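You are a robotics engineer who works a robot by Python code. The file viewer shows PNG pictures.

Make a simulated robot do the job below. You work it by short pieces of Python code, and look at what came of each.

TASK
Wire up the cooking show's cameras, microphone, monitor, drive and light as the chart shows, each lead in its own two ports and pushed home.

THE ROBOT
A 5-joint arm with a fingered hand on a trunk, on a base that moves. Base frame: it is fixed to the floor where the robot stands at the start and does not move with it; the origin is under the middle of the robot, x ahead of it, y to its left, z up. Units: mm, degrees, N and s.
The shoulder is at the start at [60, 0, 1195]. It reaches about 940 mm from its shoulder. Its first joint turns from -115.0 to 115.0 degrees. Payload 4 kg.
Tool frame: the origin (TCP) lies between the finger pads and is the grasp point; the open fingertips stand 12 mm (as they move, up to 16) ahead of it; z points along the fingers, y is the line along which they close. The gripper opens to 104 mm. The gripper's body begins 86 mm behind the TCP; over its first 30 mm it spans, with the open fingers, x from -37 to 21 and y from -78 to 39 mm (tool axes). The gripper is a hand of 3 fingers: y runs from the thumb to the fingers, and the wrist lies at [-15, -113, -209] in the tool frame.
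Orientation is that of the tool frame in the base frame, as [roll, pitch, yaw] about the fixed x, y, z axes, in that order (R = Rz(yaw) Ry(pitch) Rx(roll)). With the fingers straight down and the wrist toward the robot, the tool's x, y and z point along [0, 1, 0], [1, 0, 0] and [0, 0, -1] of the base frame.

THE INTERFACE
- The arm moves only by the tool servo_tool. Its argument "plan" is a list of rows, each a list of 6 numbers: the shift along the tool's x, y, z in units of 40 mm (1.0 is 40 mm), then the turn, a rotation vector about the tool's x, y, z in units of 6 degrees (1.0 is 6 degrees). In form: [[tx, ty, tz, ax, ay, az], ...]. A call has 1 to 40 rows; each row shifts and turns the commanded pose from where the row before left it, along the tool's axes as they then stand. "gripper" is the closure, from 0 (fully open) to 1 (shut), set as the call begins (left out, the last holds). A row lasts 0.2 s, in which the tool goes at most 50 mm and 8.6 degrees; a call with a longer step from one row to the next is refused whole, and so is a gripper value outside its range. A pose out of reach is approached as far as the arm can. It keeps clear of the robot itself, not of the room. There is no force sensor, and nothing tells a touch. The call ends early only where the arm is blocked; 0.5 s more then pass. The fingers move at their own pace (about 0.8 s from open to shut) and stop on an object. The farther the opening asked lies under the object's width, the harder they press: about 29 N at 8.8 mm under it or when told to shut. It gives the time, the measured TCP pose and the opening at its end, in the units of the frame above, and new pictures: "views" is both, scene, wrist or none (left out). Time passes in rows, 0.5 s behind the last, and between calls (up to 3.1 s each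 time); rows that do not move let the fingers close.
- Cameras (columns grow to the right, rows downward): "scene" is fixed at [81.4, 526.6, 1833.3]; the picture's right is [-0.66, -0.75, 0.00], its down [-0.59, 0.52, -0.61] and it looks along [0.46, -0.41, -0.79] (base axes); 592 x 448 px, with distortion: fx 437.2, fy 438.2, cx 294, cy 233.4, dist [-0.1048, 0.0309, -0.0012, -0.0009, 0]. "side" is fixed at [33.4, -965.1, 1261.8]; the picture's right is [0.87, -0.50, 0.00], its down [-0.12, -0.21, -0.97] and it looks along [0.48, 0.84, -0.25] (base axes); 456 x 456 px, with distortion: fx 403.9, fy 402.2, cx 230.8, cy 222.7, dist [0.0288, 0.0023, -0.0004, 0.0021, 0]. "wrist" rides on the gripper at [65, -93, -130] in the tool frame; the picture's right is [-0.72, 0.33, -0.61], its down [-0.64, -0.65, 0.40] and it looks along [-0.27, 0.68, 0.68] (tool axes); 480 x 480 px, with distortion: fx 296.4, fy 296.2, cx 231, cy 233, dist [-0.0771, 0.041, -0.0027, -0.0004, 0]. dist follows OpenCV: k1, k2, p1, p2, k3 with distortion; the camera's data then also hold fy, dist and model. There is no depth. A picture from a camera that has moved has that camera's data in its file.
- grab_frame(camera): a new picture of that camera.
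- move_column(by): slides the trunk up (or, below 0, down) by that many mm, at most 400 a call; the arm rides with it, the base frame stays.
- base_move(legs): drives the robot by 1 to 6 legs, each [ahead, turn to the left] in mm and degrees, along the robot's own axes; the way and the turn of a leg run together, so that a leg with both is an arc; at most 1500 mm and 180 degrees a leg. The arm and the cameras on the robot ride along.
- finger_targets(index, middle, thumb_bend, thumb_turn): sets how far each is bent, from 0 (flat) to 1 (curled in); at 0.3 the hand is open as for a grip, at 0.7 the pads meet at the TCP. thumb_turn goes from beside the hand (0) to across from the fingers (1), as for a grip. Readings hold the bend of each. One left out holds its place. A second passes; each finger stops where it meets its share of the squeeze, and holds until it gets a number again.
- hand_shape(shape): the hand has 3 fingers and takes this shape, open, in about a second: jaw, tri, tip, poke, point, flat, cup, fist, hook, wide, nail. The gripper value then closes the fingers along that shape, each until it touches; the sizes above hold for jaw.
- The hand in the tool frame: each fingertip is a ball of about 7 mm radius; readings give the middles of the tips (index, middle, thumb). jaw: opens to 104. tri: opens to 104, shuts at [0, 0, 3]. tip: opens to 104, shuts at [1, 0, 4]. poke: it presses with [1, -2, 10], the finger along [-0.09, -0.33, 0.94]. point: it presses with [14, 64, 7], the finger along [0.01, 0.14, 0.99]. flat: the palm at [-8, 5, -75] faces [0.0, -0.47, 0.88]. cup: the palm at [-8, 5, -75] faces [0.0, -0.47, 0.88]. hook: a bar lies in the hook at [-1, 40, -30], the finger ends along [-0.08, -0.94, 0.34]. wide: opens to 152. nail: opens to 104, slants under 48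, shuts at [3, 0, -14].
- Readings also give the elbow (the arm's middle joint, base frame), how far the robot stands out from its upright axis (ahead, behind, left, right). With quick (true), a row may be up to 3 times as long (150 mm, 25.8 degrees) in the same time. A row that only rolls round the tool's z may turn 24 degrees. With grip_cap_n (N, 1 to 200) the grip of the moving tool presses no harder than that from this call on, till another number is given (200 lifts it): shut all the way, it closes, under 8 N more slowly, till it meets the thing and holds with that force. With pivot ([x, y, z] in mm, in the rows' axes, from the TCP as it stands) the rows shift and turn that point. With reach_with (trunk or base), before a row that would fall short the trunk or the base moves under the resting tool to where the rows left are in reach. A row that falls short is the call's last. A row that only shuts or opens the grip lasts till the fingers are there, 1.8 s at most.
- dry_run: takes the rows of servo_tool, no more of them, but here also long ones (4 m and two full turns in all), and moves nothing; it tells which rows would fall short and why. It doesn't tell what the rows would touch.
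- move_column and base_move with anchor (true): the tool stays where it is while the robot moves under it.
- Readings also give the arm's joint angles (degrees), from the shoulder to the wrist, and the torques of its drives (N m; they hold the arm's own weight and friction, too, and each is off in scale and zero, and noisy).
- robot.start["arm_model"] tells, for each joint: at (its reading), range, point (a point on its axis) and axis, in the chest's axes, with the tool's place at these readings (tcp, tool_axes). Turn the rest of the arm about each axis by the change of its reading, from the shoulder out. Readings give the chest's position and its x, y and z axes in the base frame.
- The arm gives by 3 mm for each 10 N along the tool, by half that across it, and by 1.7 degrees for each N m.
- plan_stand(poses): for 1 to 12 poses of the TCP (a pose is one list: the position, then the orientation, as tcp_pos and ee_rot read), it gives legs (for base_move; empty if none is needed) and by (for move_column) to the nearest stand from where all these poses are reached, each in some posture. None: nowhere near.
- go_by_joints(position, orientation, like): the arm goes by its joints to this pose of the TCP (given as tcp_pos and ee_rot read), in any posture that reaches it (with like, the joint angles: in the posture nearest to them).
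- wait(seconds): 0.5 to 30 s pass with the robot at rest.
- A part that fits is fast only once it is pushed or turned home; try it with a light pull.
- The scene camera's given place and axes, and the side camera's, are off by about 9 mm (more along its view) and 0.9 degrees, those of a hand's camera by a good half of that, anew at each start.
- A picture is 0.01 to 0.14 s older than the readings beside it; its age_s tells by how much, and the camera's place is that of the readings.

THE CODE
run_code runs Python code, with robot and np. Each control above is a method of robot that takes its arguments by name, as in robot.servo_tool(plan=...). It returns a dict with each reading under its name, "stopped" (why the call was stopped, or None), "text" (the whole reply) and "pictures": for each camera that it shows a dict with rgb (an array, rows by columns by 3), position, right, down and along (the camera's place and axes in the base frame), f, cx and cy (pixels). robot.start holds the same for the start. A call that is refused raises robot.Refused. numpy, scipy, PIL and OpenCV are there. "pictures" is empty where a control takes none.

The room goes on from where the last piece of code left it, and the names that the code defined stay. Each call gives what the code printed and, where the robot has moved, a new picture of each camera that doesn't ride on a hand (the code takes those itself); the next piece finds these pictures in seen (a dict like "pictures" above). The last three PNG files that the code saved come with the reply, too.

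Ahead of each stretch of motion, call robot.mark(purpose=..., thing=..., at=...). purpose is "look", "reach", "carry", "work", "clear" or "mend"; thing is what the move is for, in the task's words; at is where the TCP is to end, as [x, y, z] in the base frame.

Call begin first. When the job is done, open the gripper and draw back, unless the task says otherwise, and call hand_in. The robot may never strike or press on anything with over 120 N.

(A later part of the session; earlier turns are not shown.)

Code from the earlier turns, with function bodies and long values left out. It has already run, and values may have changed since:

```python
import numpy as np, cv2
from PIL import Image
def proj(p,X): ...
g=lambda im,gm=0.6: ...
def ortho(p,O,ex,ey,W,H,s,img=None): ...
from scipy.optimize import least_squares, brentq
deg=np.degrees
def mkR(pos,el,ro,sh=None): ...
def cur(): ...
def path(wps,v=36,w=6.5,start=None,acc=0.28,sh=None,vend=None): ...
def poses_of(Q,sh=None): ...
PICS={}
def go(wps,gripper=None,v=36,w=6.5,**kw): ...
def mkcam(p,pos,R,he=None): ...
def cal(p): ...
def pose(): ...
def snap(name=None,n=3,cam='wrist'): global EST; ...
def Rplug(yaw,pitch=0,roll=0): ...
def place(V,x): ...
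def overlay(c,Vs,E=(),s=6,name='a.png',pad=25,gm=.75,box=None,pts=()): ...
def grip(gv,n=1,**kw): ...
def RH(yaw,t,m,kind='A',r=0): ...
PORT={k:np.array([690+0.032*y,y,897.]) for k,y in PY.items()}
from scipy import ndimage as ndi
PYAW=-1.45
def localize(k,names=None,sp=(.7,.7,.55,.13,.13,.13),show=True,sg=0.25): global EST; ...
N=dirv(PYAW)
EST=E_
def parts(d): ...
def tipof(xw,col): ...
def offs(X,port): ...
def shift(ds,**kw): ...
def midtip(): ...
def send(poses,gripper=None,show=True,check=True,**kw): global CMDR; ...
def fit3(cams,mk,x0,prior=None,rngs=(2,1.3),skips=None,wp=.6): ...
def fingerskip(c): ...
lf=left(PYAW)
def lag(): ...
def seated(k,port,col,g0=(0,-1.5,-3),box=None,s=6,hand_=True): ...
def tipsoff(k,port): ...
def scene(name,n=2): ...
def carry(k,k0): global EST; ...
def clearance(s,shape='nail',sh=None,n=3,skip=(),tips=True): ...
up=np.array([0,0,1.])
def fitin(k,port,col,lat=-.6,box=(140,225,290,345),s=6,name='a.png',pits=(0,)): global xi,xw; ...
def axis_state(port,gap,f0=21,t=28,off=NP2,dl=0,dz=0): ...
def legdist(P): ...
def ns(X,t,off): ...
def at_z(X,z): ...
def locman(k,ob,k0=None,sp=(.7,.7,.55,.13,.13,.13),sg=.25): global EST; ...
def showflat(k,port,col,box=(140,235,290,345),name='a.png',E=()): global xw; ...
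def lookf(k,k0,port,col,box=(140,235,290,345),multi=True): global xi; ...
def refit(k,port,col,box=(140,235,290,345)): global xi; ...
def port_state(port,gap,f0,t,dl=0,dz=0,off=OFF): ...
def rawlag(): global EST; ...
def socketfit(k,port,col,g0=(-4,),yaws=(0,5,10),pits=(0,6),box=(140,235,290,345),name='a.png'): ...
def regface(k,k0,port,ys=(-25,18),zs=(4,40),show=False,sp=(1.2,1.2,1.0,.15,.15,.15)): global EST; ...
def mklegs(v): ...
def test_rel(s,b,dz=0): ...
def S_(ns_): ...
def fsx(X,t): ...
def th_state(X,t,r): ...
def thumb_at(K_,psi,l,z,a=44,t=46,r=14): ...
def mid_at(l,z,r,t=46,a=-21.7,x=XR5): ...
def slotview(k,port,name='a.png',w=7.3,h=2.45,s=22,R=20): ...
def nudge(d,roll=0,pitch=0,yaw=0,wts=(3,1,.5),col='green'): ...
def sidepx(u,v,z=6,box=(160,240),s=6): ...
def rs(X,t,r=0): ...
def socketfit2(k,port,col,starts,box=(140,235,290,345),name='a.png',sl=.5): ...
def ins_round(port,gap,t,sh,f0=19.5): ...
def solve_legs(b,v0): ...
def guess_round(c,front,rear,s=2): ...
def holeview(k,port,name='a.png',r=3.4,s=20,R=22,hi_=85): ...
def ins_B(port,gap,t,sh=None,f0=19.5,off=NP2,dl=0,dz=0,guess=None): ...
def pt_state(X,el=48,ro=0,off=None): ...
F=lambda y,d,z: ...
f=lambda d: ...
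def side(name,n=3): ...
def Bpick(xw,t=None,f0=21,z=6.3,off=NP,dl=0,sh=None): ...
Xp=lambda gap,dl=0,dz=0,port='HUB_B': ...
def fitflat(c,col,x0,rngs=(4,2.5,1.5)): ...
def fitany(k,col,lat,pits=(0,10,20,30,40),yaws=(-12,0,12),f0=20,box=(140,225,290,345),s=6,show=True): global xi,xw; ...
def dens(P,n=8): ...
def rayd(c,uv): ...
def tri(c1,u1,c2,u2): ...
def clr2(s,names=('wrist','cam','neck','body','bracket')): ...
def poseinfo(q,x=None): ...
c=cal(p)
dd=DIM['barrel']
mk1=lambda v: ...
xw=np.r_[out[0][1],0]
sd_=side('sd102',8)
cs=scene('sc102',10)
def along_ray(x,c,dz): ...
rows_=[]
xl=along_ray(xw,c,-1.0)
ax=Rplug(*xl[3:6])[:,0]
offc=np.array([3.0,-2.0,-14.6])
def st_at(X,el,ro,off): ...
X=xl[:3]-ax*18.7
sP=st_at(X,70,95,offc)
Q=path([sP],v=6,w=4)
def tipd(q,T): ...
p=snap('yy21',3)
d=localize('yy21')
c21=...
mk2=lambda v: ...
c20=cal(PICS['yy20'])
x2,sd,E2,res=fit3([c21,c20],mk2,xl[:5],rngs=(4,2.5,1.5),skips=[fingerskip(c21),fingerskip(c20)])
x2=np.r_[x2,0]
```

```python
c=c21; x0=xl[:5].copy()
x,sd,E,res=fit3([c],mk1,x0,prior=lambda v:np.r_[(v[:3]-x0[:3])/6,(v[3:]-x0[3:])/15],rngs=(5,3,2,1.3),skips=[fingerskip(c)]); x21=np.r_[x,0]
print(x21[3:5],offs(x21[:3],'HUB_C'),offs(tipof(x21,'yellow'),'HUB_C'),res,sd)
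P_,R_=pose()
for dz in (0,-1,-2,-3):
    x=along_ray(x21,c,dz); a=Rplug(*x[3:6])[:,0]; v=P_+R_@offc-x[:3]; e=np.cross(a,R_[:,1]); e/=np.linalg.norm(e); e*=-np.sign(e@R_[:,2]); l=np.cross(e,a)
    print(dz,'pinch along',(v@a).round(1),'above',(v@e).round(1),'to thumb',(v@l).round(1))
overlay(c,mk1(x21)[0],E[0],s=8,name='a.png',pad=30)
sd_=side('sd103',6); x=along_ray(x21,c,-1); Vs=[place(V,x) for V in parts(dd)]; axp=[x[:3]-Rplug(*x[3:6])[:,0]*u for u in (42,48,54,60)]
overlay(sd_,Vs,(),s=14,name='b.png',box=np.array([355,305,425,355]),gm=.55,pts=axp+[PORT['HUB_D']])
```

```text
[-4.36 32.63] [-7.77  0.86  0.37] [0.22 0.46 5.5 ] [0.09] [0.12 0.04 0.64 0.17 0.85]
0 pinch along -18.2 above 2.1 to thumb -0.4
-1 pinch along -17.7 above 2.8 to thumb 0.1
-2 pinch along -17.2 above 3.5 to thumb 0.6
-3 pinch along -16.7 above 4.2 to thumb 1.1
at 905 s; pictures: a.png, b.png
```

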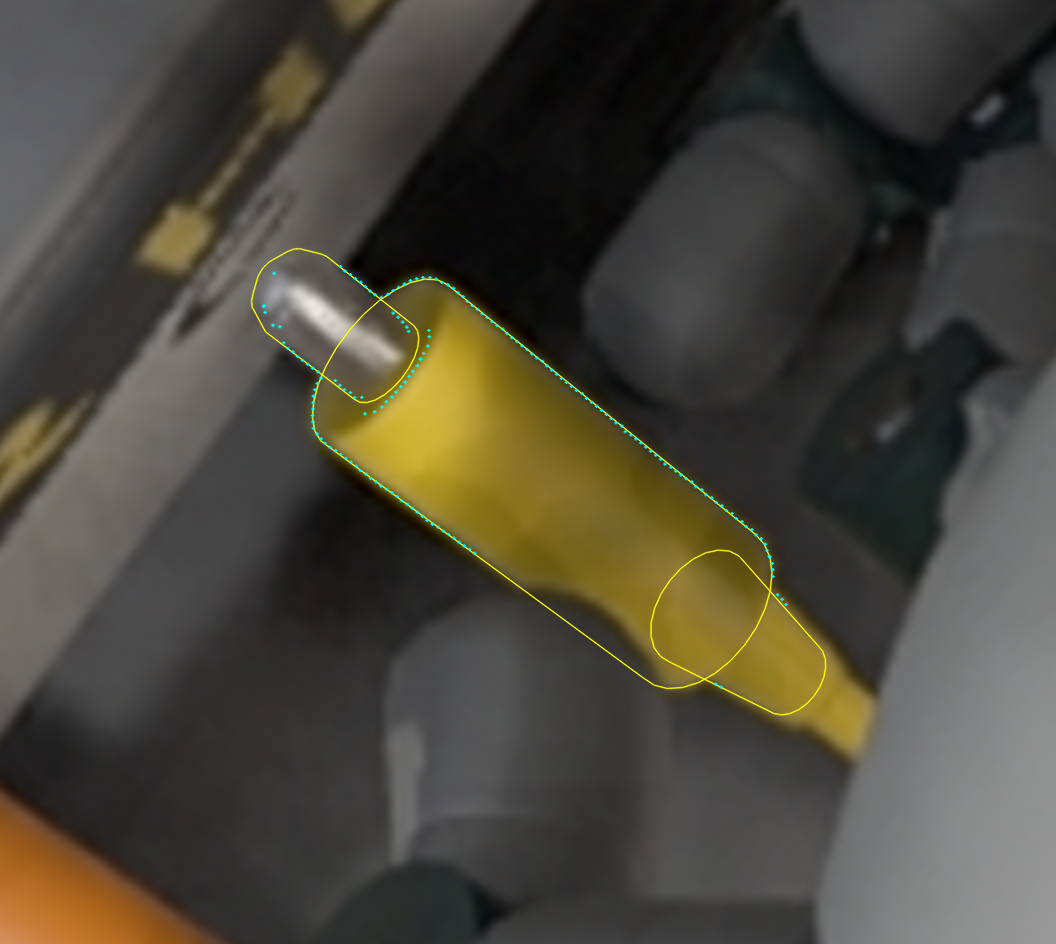

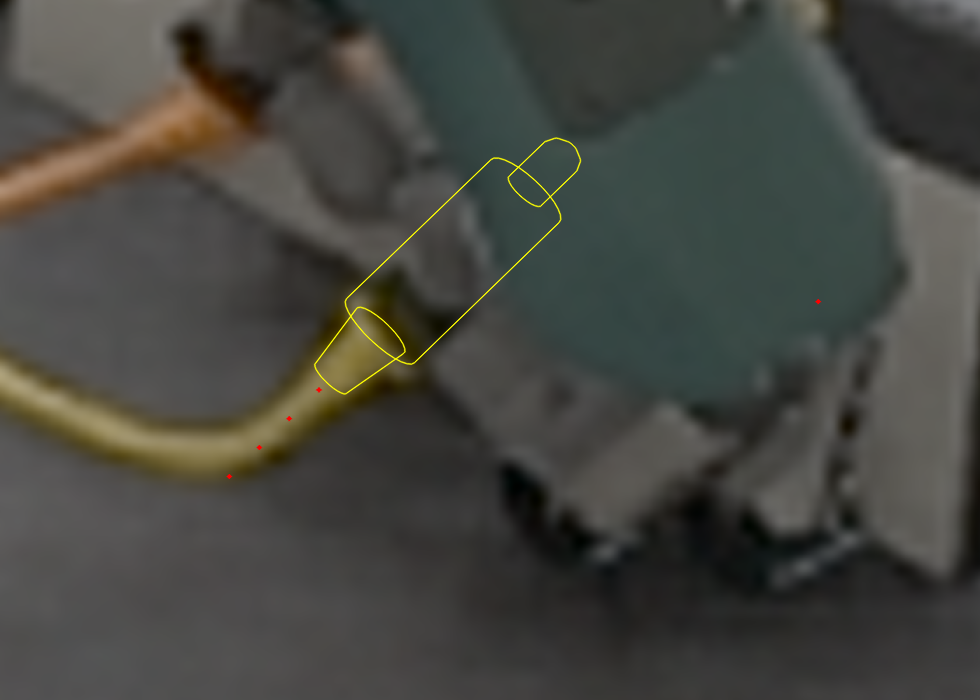

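```python
x=along_ray(x21,c,-1.3); a=Rplug(*x[3:6])[:,0]; e=np.cross(a,R_[:,1]); e/=np.linalg.norm(e); e*=-np.sign(e@R_[:,2]); print(e@N,e@lf,e[2])
D_=lf*4+N*1.3
print('above',((P_+D_+R_@offc-x[:3])@e).round(1),'along',((P_+D_+R_@offc-x[:3])@a).round(1))
shift([D_*.5+up*1.2,D_+up*.8])
shift([-up*.8,-up*.8],gripper=1.0,grip_cap_n=3.5)
grip(1.0)
p=snap('yy22',2); d=localize('yy22')
if d is None: carry('yy22','yy20')
G=RH(0,-8,0).T
fitany('yy22','yellow',-.6,pits=(-8,0,8),yaws=(0,8),f0=17,box=(150,235,280,335),s=8); print(offs(tipof(xw,'yellow'),'HUB_C'),lag())
```

```text
-0.45722969901163635 -0.5888852110651115 0.666449705927257
above 0.1 along -16.6
t=905.4 n=2 tcp=[ 660.7 -477.5  873.7] err=[ 0.94 -2.47  1.13] rot=[-0.05 -0.02  0.04] w=20.8 tips=[1.9, 18.7, -12.8],[2.6, -17.8, -14.9] q=[-56.6, 72.1, 0.0, 83.5, 0.0, 4.6, 94.3] tq=[-0.79, -18.5, 0.11, -3.79, 0.0, -0.36, 0.08]
t=906.3 n=2 tcp=[ 660.6 -475.1  869.9] err=[-0.1  2.4 -3. ] rot=[ 0.05 -0.   -0.  ] w=8.8 tips=[2.8, 9.7, -13.4],[3.2, -14.6, -15.1] q=[-57.0, 72.5, 0.0, 83.2, 0.0, 4.5, 94.6] tq=[-0.76, -21.92, 0.21, -4.57, -0.05, -0.56, 0.1]
t=907.0 tcp=[660.4, -473.1, 871.1] w=8.0 tips=[[2.4, 9.5, -13.7], [-9.1, -4.1, -53.4], [3.0, -13.1, -15.6]] bend=[0.75, 0.97, 0.5, 1.0] tq=[-0.47, -22.28, 0.17, -4.62, -0.01, -0.52, 0.06]
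673 [20.8  1.6 14.8 -3.5  5.   0. ] [0.16] [-15.8 -12.1  -0.2 -16.2  10.5   1.6]
673 [20.8  1.6 14.8 -3.5  5.   0. ] [0.16] [-15.9 -12.1  -0.2 -16.2  10.5   1.6]
673 [20.8  1.6 14.8 -3.5  5.   0. ] [0.16] [-15.8 -12.1  -0.2 -16.2  10.5   1.6]
world [ 673.21 -483.91  890.36  -16.88   27.27   43.8 ]
[1.12 0.76 1.76] [-2.04 -1.7   0.41]
at 907 s; pictures: scene, side, a.png
```

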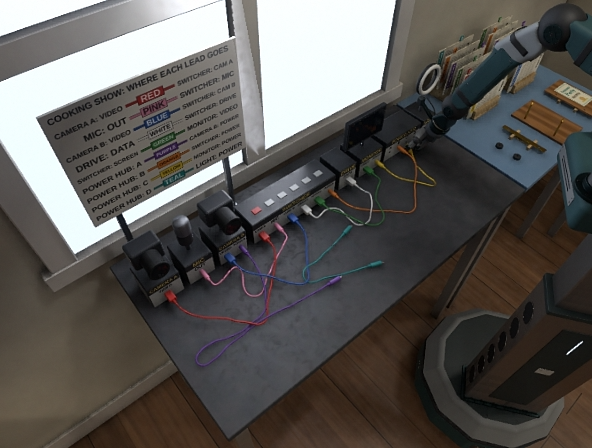

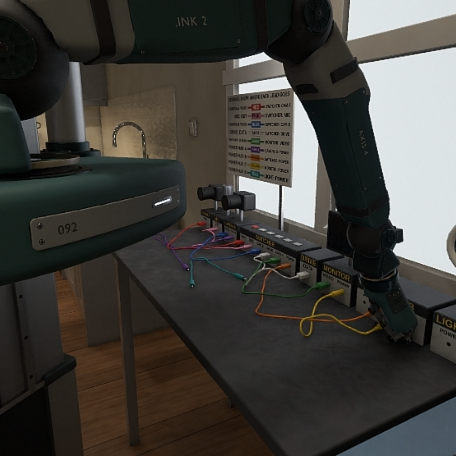

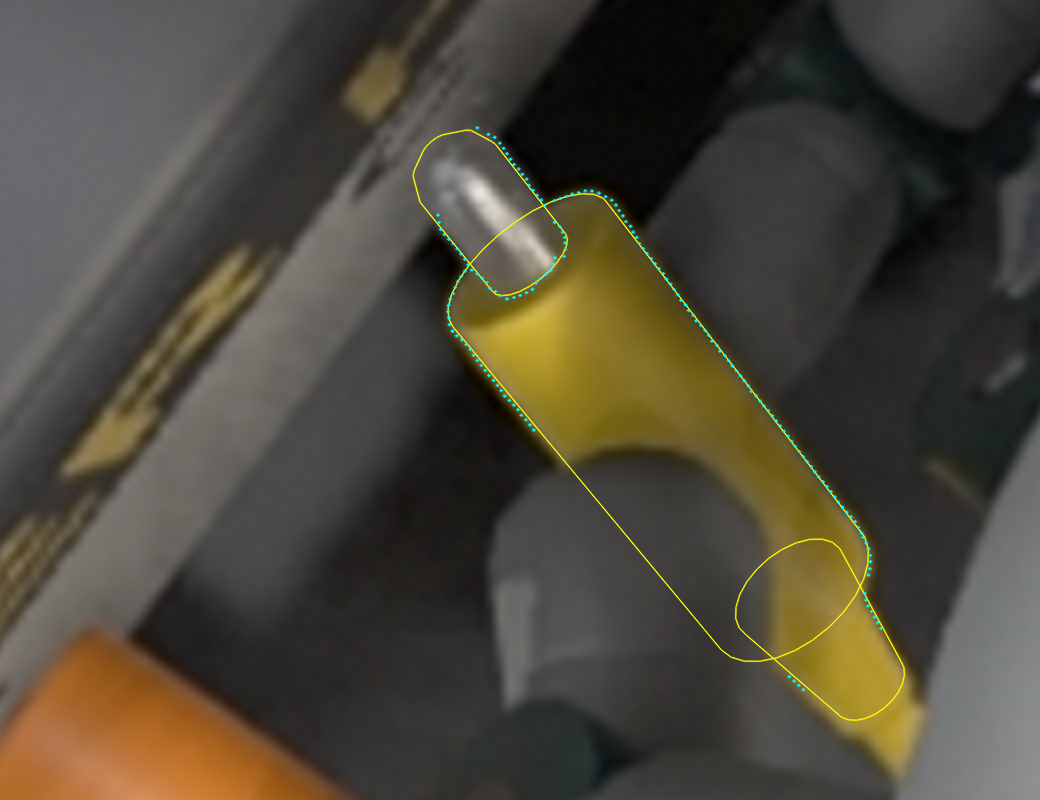

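```python
m=midtip(); P_,R_=pose(); X0=P_+R_@m; s0=cur(); T0=tipof(xw,'yellow'); Lp=np.linalg.norm(T0-X0)
sF=axis_state('HUB_C',7.2,f0=16,t=25,off=m); XF=sF[:3]+mkR(sF[:3],sF[3],sF[4])@m+up*.3-lf*.5
print(offs(X0,'HUB_C'),offs(XF,'HUB_C'),Lp,sF)
a0=(T0-X0)/Lp; T1=XF+N*Lp; W=[]
for u in (.25,.5,.75,1):
    a=a0*(1-u)+N*u; a/=np.linalg.norm(a); X=T0*(1-u)+T1*u-a*(Lp-.6)
    W.append(st_at(X,s0[3]+(sF[3]-s0[3])*u,s0[4]+(sF[4]-s0[4])*u,m)); R=mkR(W[-1][:3],W[-1][3],W[-1][4]); print(offs(X,'HUB_C').round(1),deg(np.arcsin(a@R[:,1])).round(1))
robot.mark(purpose='work',thing='yellow lead',at=[float(v) for v in sF[:3]+N*7])
go(W,v=3.5,w=3)
p=snap('yy23',2); d=localize('yy23')
if d is None: carry('yy23','yy20')
G=RH(0,25,0).T
fitany('yy23','yellow',-.6,pits=(0,10,25),yaws=(-4,4),f0=16,box=(150,235,280,335),s=8); print(offs(xw[:3],'HUB_C'),offs(tipof(xw,'yellow'),'HUB_C'),lag(),tipsoff('yy23','HUB_C'))
holeview('yy23','HUB_C',name='b.png',R=18,s=22,hi_=98)
```

```text
[-21.03   5.76  -9.96] [-23.2  -0.5   0.3] 25.553212776907355 [ 660.9  -478.64  880.8    70.26  107.61]
[-21.6   4.2  -7.4] 1.2
[-22.4   2.7  -4.9] 0.7
[-22.7   1.1  -2.3] 0.3
[-22.6  -0.5   0.3] -0.0
t=909.0 n=8 tcp=[ 659.5 -480.4  880.9] err=[-1.99 -1.24 -0.2 ] rot=[-0.05  0.1  -0.02] w=8.1 tips=[2.8, 8.8, -14.6],[2.9, -12.4, -15.6] q=[-56.9, 70.6, 0.0, 86.0, 0.0, 3.9, 107.5] tq=[0.09, -22.53, 0.21, -4.07, 0.01, -0.48, 0.0]
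597 [11.   3.4 15.9  3.6 14.2  0. ] [0.19] [-15.2 -11.3   2.3 -14.    9.9   3. ]
597 [11.   3.4 15.9  3.6 14.2  0. ] [0.19] [-15.2 -11.3   2.3 -14.    9.9   3. ]
597 [11.   3.4 15.9  3.6 14.2  0. ] [0.19] [-15.2 -11.3   2.3 -14.    9.9   3. ]
world [ 670.86 -487.58  894.27   -8.02   12.95   41.64]
[-9.27 -0.71  1.32] [-0.07 -1.77  3.45] [-0.6  -1.3   1.48] [[-23.9, -9.0, -7.7], [-24.2, 6.5, 6.7]]
at 909 s; pictures: scene, side, a.png, b.png
```

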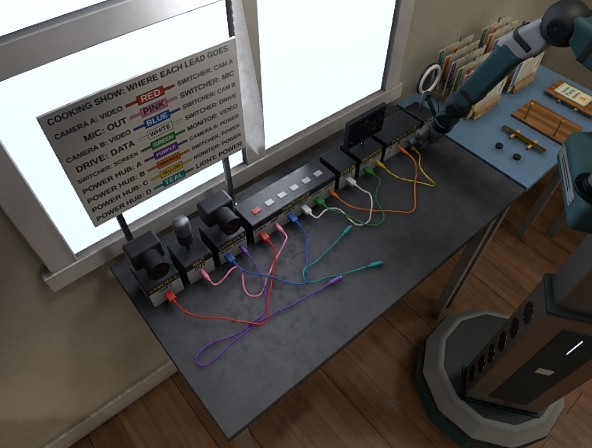

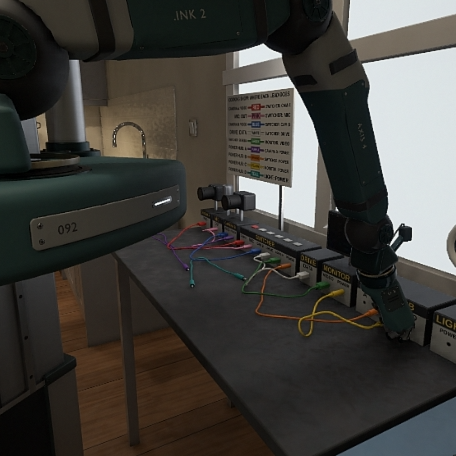

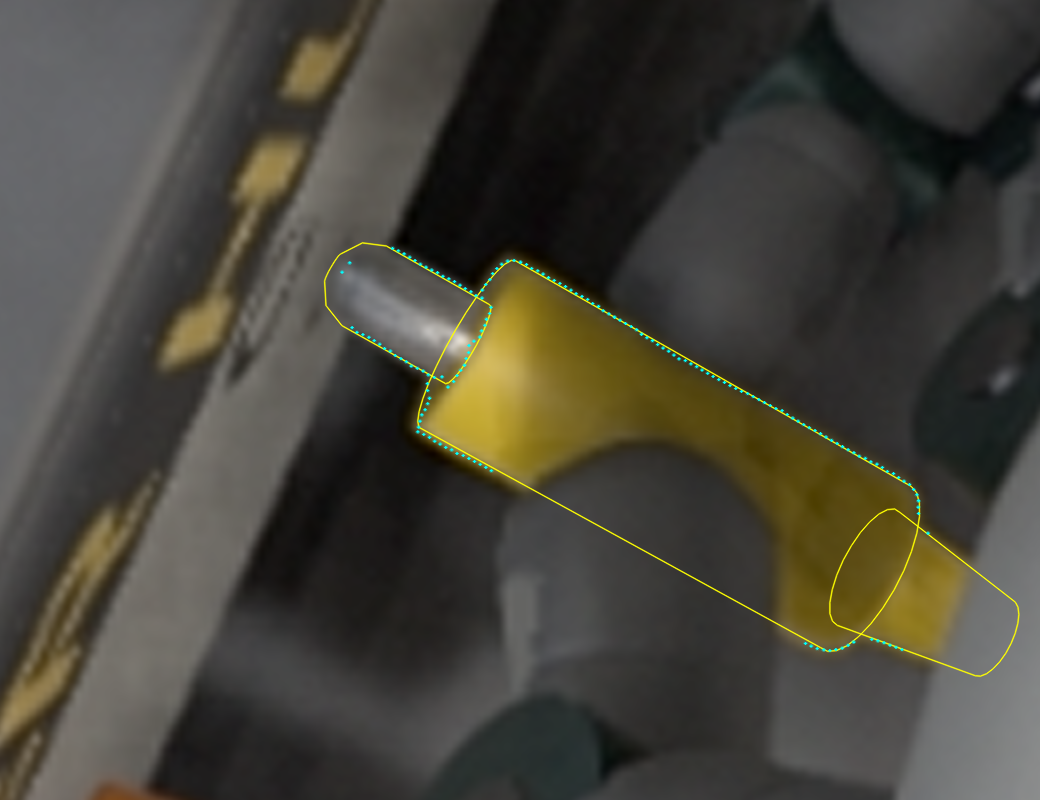

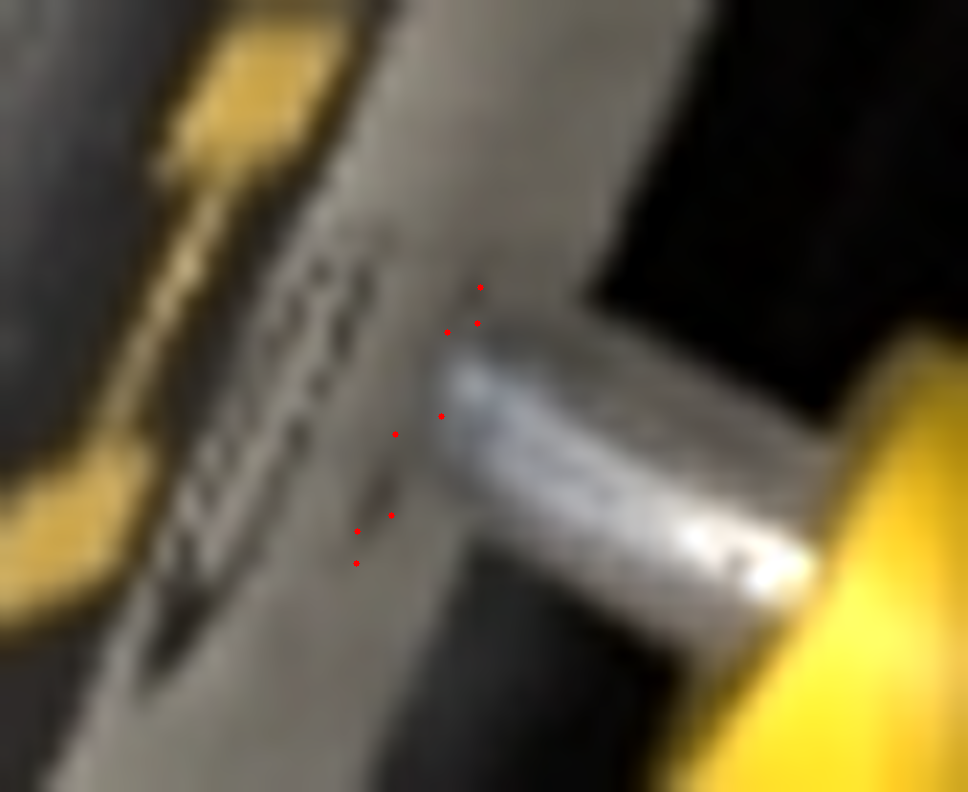

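```python
d0=lf*1.9-up*3.3
shift([d0+N*.3,d0+N*2.8])
p=snap('yy24',2); d=localize('yy24')
if d is None: carry('yy24','yy20')
_=fitin('yy24','HUB_C','yellow',lat=-.6,box=(150,235,280,335),s=8); print(tipsoff('yy24','HUB_C'))
holeview('yy24','HUB_C',name='b.png',R=18,s=22,hi_=98)
```

```text
t=909.7 n=2 tcp=[ 660.6 -478.3  878.8] err=[-2.3  -0.55  2.14] rot=[ 0.13  0.01 -0.18] w=8.1 tips=[2.8, 8.8, -14.6],[2.9, -12.4, -15.6] q=[-57.0, 71.2, 0.0, 85.0, 0.0, 4.2, 107.6] tq=[0.14, -22.91, 0.2, -5.08, 0.01, -0.91, 0.08]
xi [10.19  3.61 15.8   4.17 15.72  0.03] [0.21] tips [-14.51 -11.37   2.65 -13.09   9.8    3.23] 
  world [ 672.49 -486.55  892.58   -8.63   14.37   42.01] front [-7.67  0.35 -0.37] tip [ 1.47 -0.8   1.99] lag [-0.03 -0.37  0.19] []
[[-21.5, -8.2, -9.4], [-21.8, 7.3, 5.1]]
at 910 s; pictures: scene, side, a.png, b.png
```

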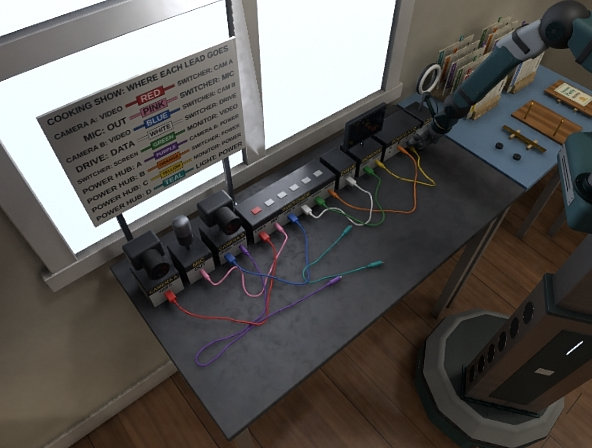

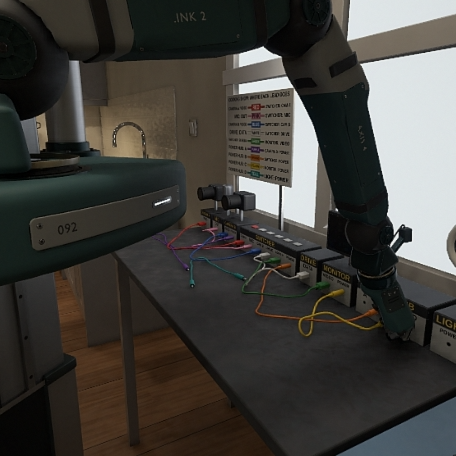

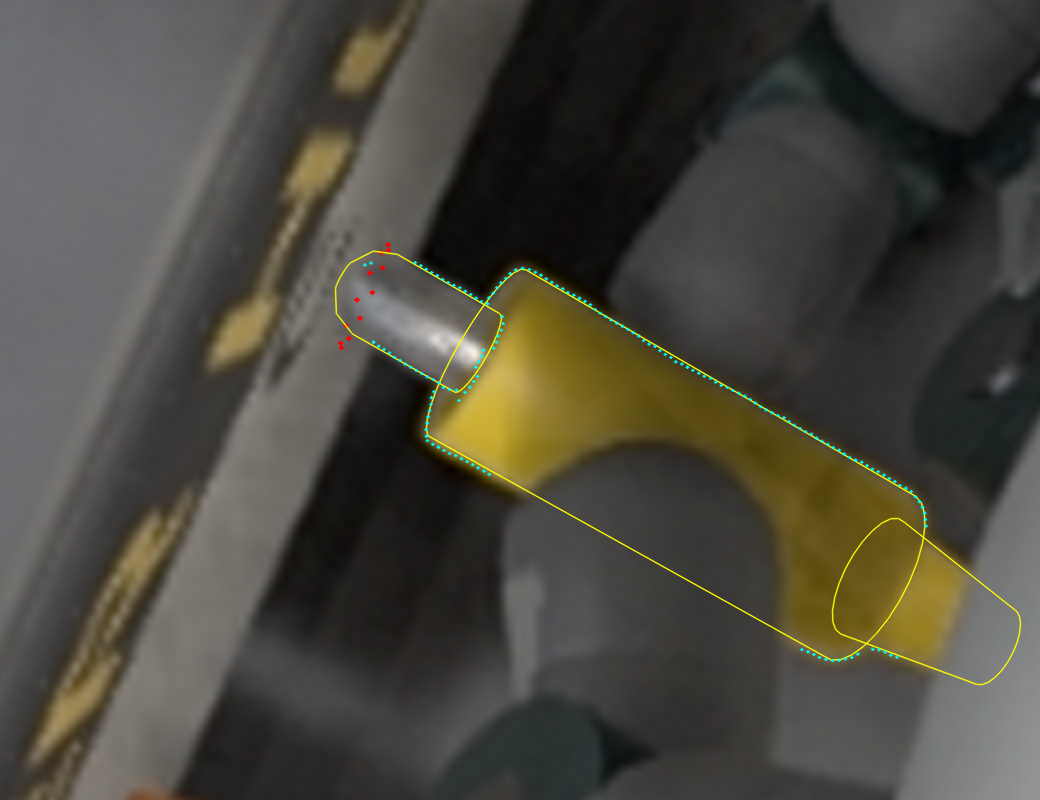

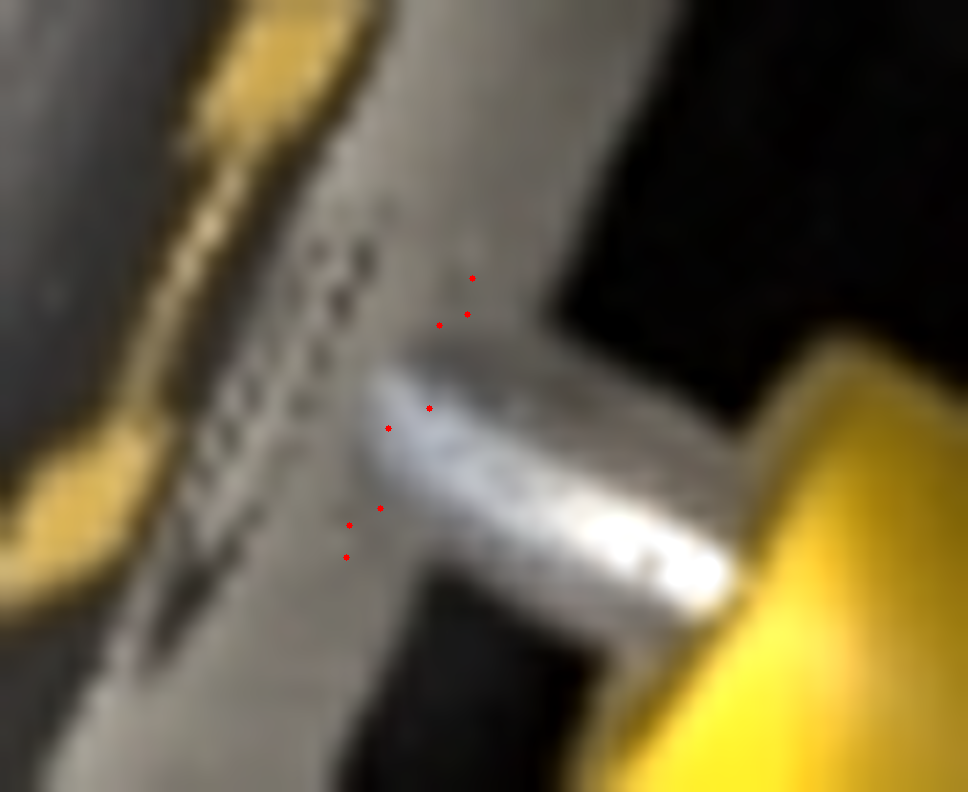

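```python
def regplanes(k,k0,show=True):
    """shift of picture k's pose so that the hub's top, its face and the table agree with picture k0 (translation only)"""
    global EST
    c0=cal(PICS[k0]); p=PICS[k]; P0,R0_=p['fit']; B=PORT['HUB_C']; L=[]
    # sample points: along the bottom edge, the band edge, the top edge, the hub's right end
    ys=np.arange(-60,-14,1.); ys2=np.arange(55,95,1.)
    pts=[B+lf*y+up*z for y in np.r_[ys,ys2] for z in np.arange(-31,49,2.)]
    pts+=[B+lf*y+N*x+up*48 for y in np.arange(-72,-50,.5) for x in np.arange(0,50,2.)]
    pts+=[PORT['HUB_B']-N*x+lf*y for x in np.arange(1,14,1.) for y in np.arange(-9,9,.5)]
    X=np.array(pts); gr=lambda q: cv2.GaussianBlur(np.log(q['f32'].astype(np.float32).mean(2)+8),(0,0),.8)
    hp=lambda im: im-cv2.GaussianBlur(im,(0,0),4)
    I0,I1=hp(gr(PICS[k0])),hp(gr(p)); smp=lambda I,uv: ndi.map_coordinates(I,[uv[:,1],uv[:,0]],order=1,mode='nearest')
    v0=smp(I0,proj(c0,X))
    def f(d): return np.r_[(smp(I1,proj(mkcam(p,P0+d,R0_),X))-v0)/.05,d/.7]
    r=least_squares(f,np.zeros(3),loss='soft_l1',diff_step=None,x_scale=1); d=r.x
    if show: print('shift',offs(PORT['HUB_C']+d,'HUB_C').round(2),'cost',r.cost,0.5*np.sum(2*(np.sqrt(1+f(np.zeros(3))**2)-1)))
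    p['fit']=(P0+d,R0_); EST=p['fit']
for k in ('yy18','yy23','yy24'): regplanes(k,'yy20')
_=fitin('yy24','HUB_C','yellow',lat=-.6,box=(150,235,280,335),s=8); print(tipsoff('yy24','HUB_C'))
def facecmp(k,k0):
    B=PORT['HUB_C']; ims=[g(ortho(cal(PICS[q]),B+lf*70+up*52,-lf,-up,140,92,6).astype(float),.6) for q in (k0,k)]
    Image.fromarray(np.vstack(ims)).save('b.png')
facecmp('yy24','yy20')
```

```text
shift [-0.02 -0.1   0.04] cost 1565.6176398597177 1652.3252298793925
shift [-0.46 -0.12  1.31] cost 3677.4316701378057 6478.419662093071
shift [-0.53  0.34  0.33] cost 4803.545318915256 8344.208256084294
xi [10.19  3.61 15.8   4.17 15.72  0.05] [0.22] tips [-14.51 -11.37   2.66 -13.09   9.8    3.22] 
  world [ 671.97 -486.2   892.91   -8.63   14.36   42.02] front [-8.2   0.69 -0.04] tip [ 0.94 -0.46  2.32] lag [ 0.5  -0.71 -0.14] []
[[-22.0, -7.9, -9.1], [-22.3, 7.6, 5.4]]
at 910 s; pictures: scene, side, a.png, b.png
```

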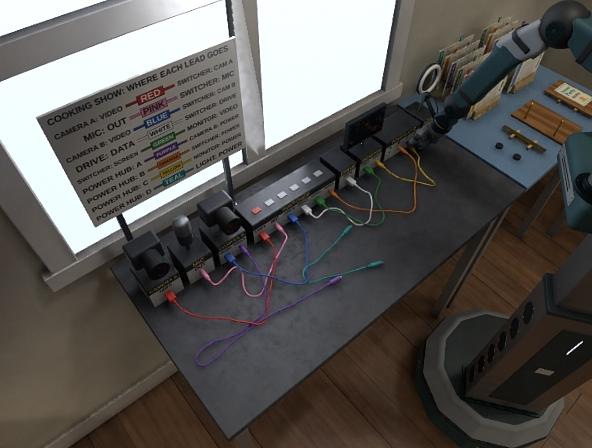

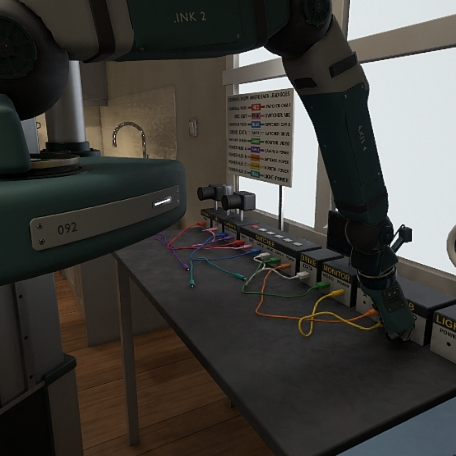

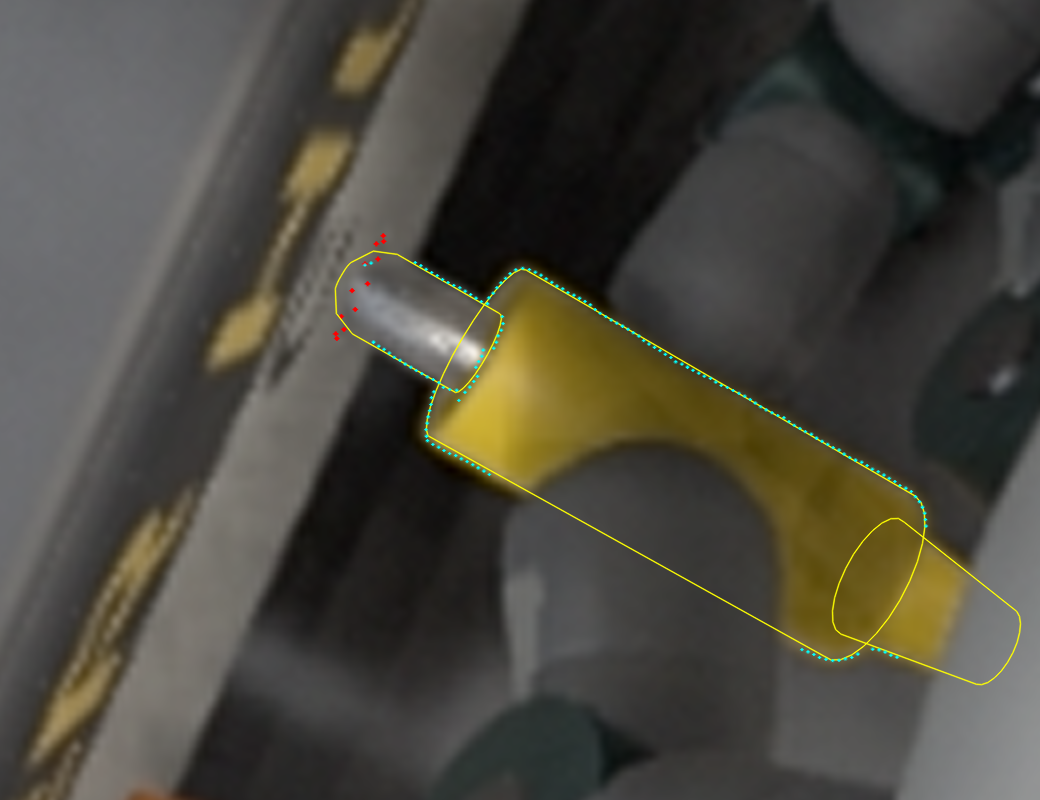

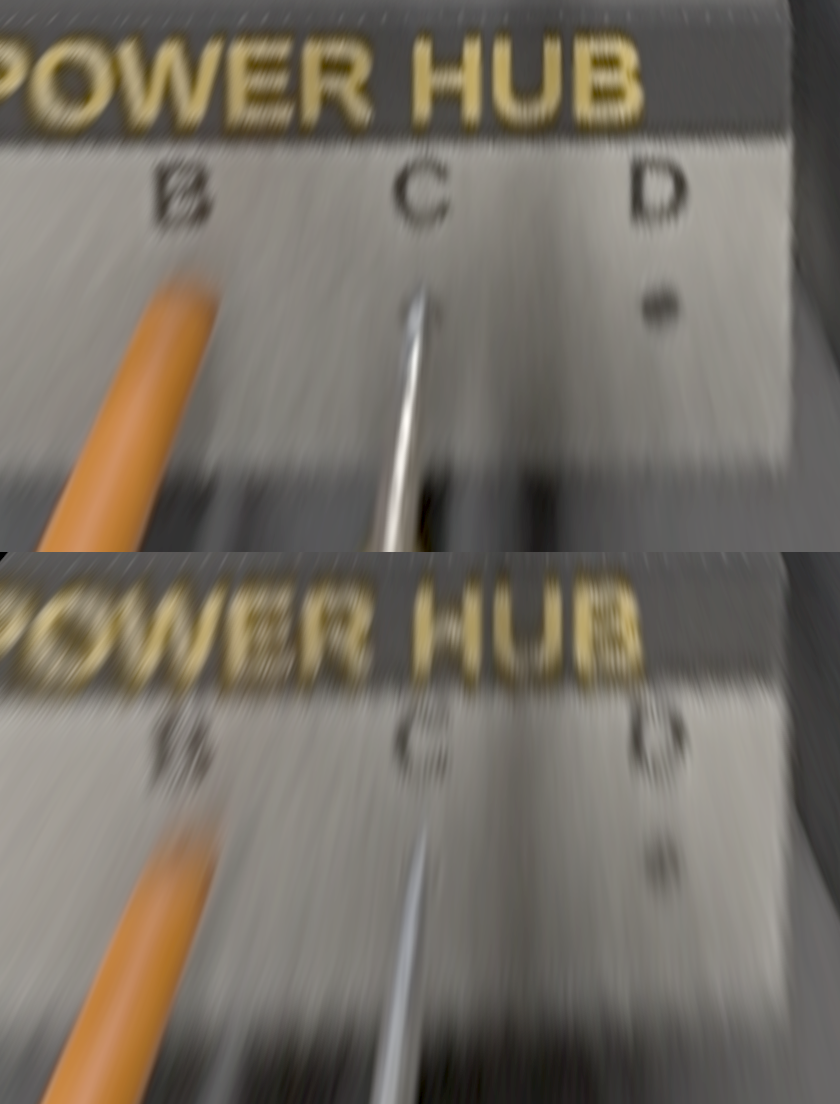

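```python
s0=cur(); s1=nudge(lf*.5-up*2.5,pitch=-5,yaw=3,wts=(.3,1,1),col='yellow'); print(s1-s0,clearance(s1+np.r_[N*11+up*3,0,0],n=3))
W=[s0+(s1-s0)*.3+np.r_[-N*1.2,0,0],s1+np.r_[-N*1.2,0,0],s1+np.r_[N*.2,0,0],s1+np.r_[N*1.5,0,0]]
send(poses_of(W),grip_cap_n=5)
p=snap('yy25',2); carry('yy25','yy24'); regplanes('yy25','yy20')
_=fitin('yy25','HUB_C','yellow',lat=-.6,box=(150,235,280,335),s=8); print(tipsoff('yy25','HUB_C'))
holeview('yy25','HUB_C',name='b.png',R=18,s=22,hi_=98)
```

```text
left over [-1.11 -0.   -0.03] dtcp [-1.82 -0.8  -0.87]
[-1.82 -0.8  -0.87  5.06 -3.27] [(2, 'idxDIP', 'boxes'), (2, 'idxtip', 'boxes'), (2, 'thIP', 'boxes')]
t=911.0 n=4 tcp=[ 661.3 -480.   877.1] err=[-0.29 -0.72 -0.62] rot=[-0.02  0.03  0.01] w=5.7 tips=[3.3, 8.2, -13.5],[2.9, -13.1, -15.2] q=[-56.9, 72.0, 0.0, 80.6, 0.0, 13.0, 104.3] tq=[0.26, -22.97, 0.23, -6.23, -0.01, -0.8, 0.09]
shift [-0.51 -0.01  0.18] cost 9103.434456500567 10343.062268676076
xi [10.57  4.48 16.84  5.1  21.95  0.06] [0.16] tips [-14.52 -11.44   2.4  -13.24   9.87   3.34] 
  world [ 672.96 -486.06  892.14   -8.77   14.72   41.4 ] front [-7.21  0.86 -0.81] tip [ 1.9  -0.31  1.6 ] lag [ 1.38 -0.43 -0.51] []
[[-21.0, -7.6, -10.1], [-21.5, 7.9, 4.6]]
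at 911 s; pictures: scene, side, a.png, b.png
```

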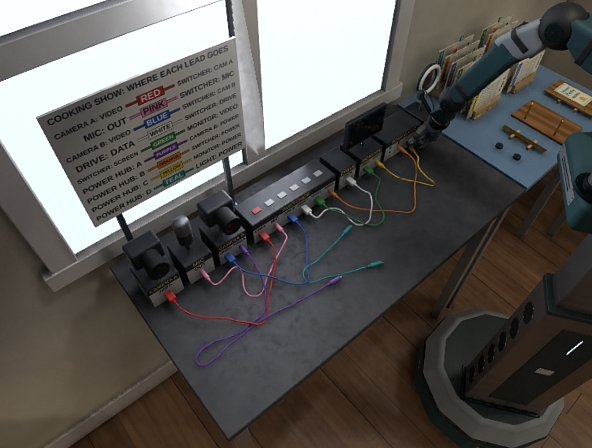

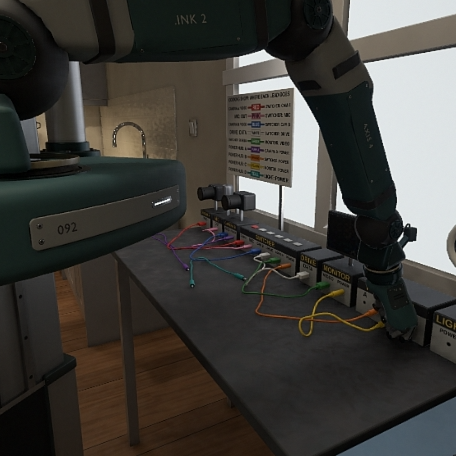

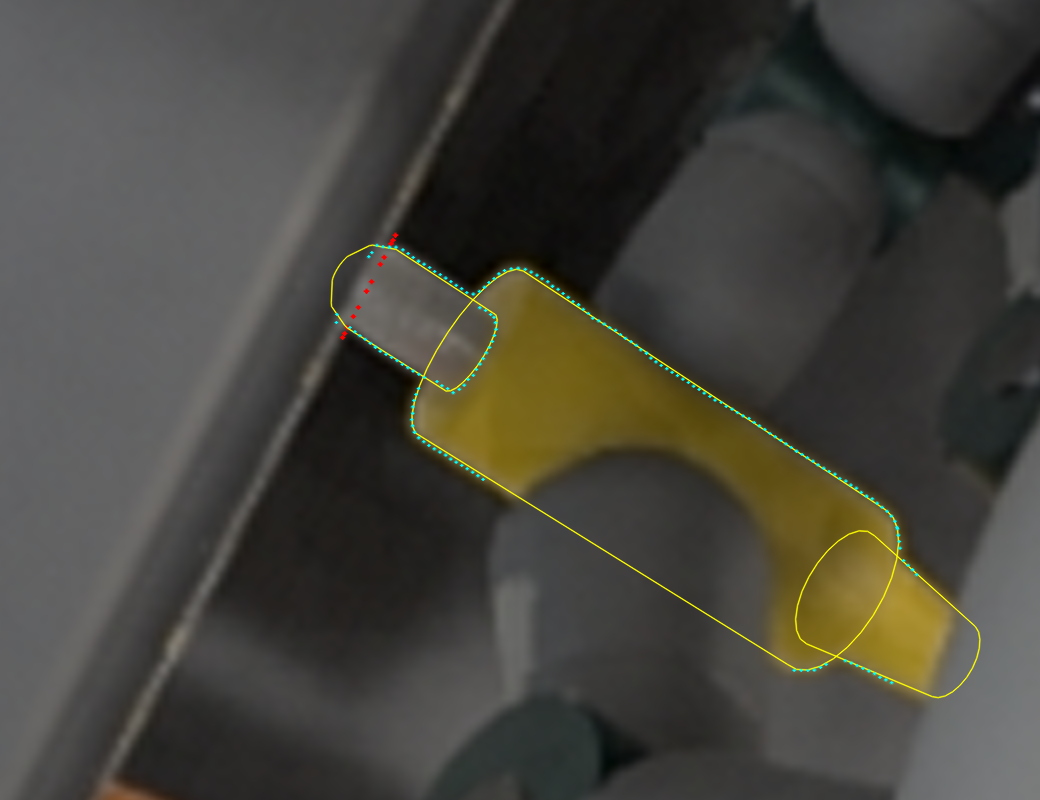

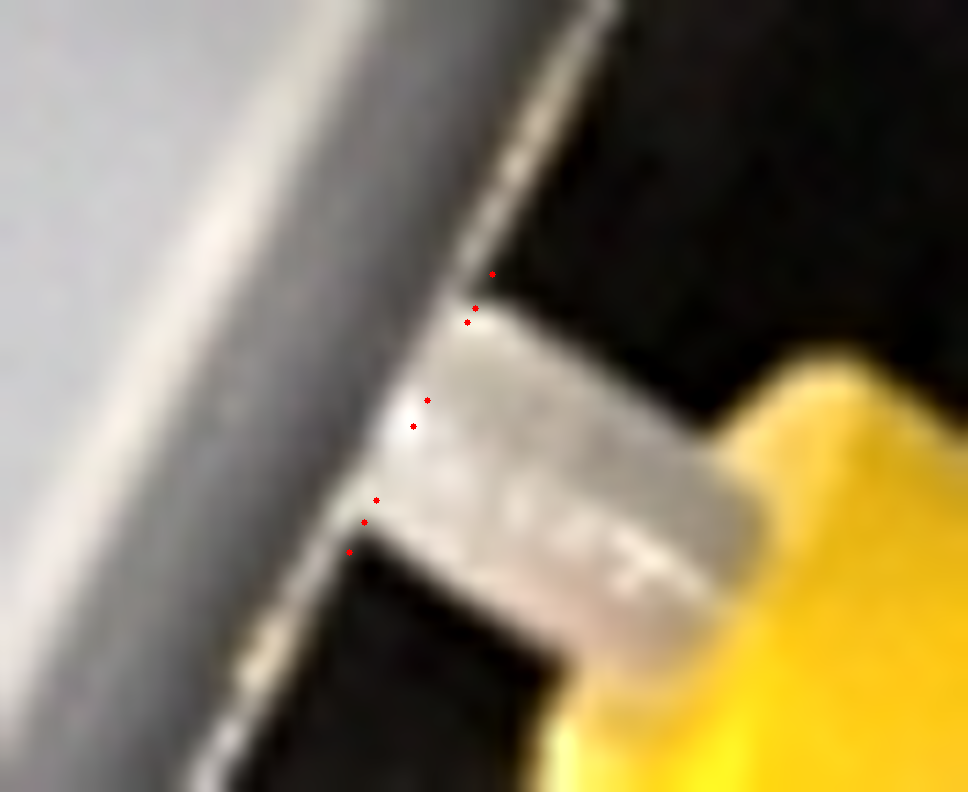

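```python
m=midtip(); P_,R_=pose(); X0=P_+R_@m; s0=cur()
W=[st_at(X0+N*(.5*u+.5*u*u)-lf*2.6*u+up*5.4*u,s0[3]+(69-s0[3])*u,s0[4]+(108-s0[4])*u,m) for u in (.3,.6,.85,1)]
send(poses_of(W))
p=snap('yy26',2); d=localize('yy26')
if d is None: carry('yy26','yy20'); regplanes('yy26','yy20')
_=fitin('yy26','HUB_C','yellow',lat=-.6,box=(150,235,280,335),s=8,pits=(0,-8,-16)); print(tipsoff('yy26','HUB_C'))
holeview('yy26','HUB_C',name='b.png',R=18,s=22,hi_=98)
```

```text
t=912.2 n=4 tcp=[ 663.9 -481.8  882.7] err=[ 0.27 -0.08 -0.5 ] rot=[ 0.08  0.11 -0.08] w=5.6 tips=[3.3, 8.2, -13.5],[2.9, -13.1, -15.2] q=[-56.7, 70.8, 0.0, 85.8, 0.0, 2.5, 108.1] tq=[-0.17, -23.64, 0.05, -5.41, -0.01, -1.01, 0.15]
shift [-1.   -0.41  0.49] cost 5328.539865605469 11957.656640242392
xi [ 9.12  3.37 11.17  0.77  2.02  0.06] [0.2] tips [-11.89 -11.41   2.89 -12.64   9.9    4.27] 
  world [ 673.4  -487.06  893.15   -2.88    3.13   40.79] front [-6.75 -0.13  0.2 ] tip [ 2.74 -0.37  0.72] lag [-0.15 -0.64  0.51] []
[[-18.6, -10.4, -5.7], [-19.8, 4.9, 9.2]]
at 912 s; pictures: scene, side, a.png, b.png
```

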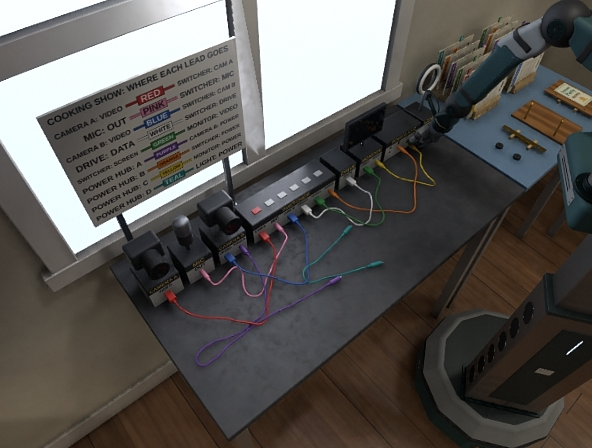

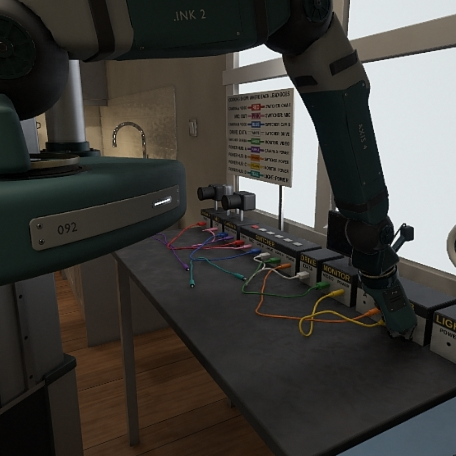

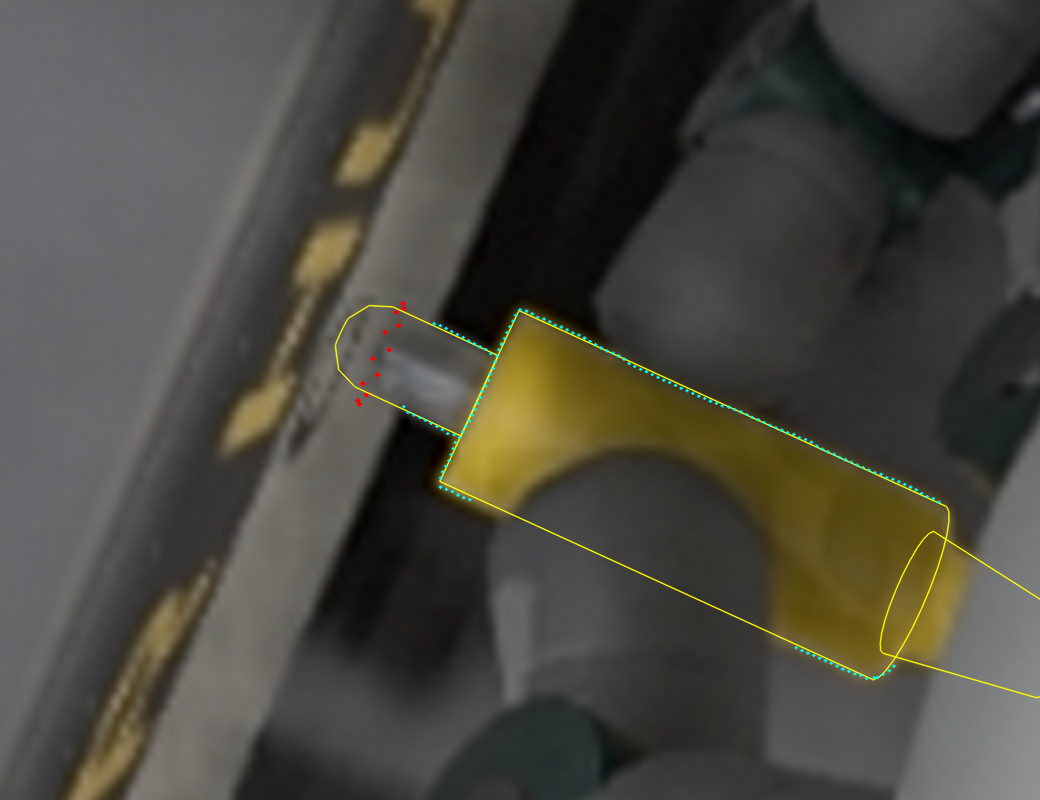

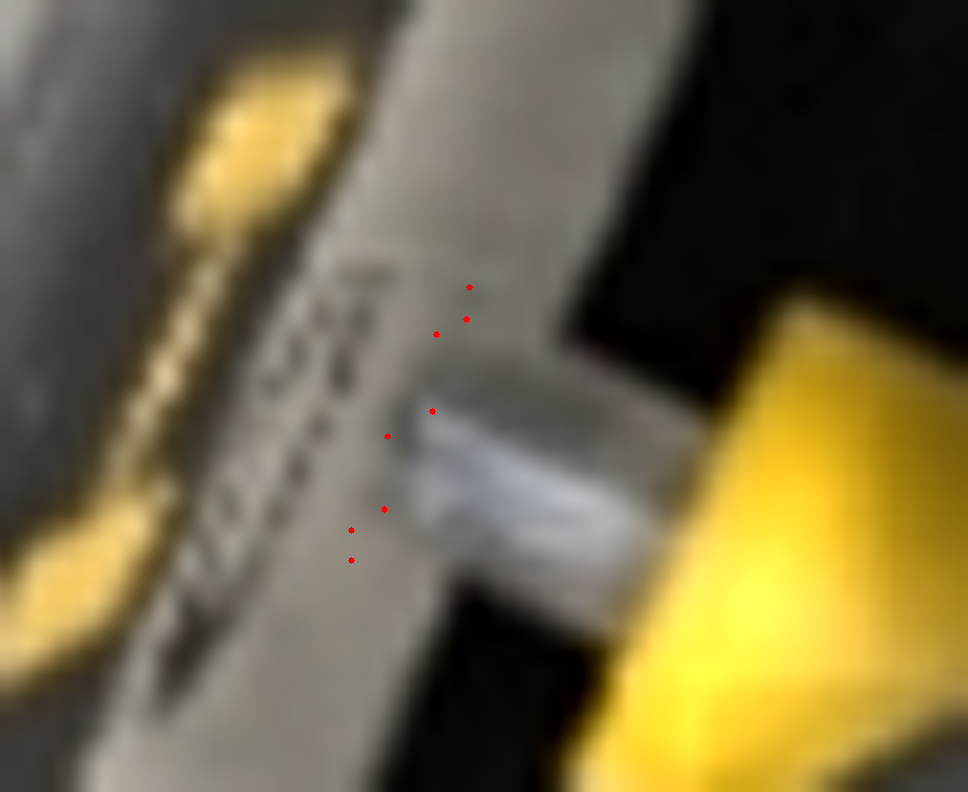

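```python
d0=up*.8-lf*.3
shift([d0*.6+N*1.8,d0+N*5.5,d0+N*9.5],gripper=1.0,grip_cap_n=22)
p=snap('yy27',2); d=localize('yy27')
if d is None: carry('yy27','yy26'); regplanes('yy27','yy20')
print(tipsoff('yy27','HUB_C'),lag())
Image.fromarray(seated('yy27','HUB_C','yellow',g0=(0,-2,-4,-6),box=(150,235,280,335),s=8)).save('a.png')
```

```text
t=913.3 n=3 tcp=[ 670.4 -482.9  884.2] err=[-3.76 -0.36  1.09] rot=[ 0.02  0.08 -0.33] w=5.0 tips=[3.3, 8.2, -13.5],[1.5, -12.1, -16.0] q=[-56.7, 71.3, 0.0, 84.0, 0.0, 4.0, 108.1] tq=[0.32, -27.15, 0.28, -10.24, -0.02, -2.59, 0.3]
shift [ 0.27  0.37 -0.94] cost 9867.866825114701 11115.512449946302
[[-12.2, -10.6, -4.6], [-14.9, 3.9, 9.7]] [ 3.36 -0.32 -0.13]
yy27 HUB_C gap,lat,z,yaw,pitch,roll [-3.25 -0.68  0.14  3.94  0.27  0.  ] sd 0.09 [0.25] 93
at 913 s; pictures: scene, side, a.png
```

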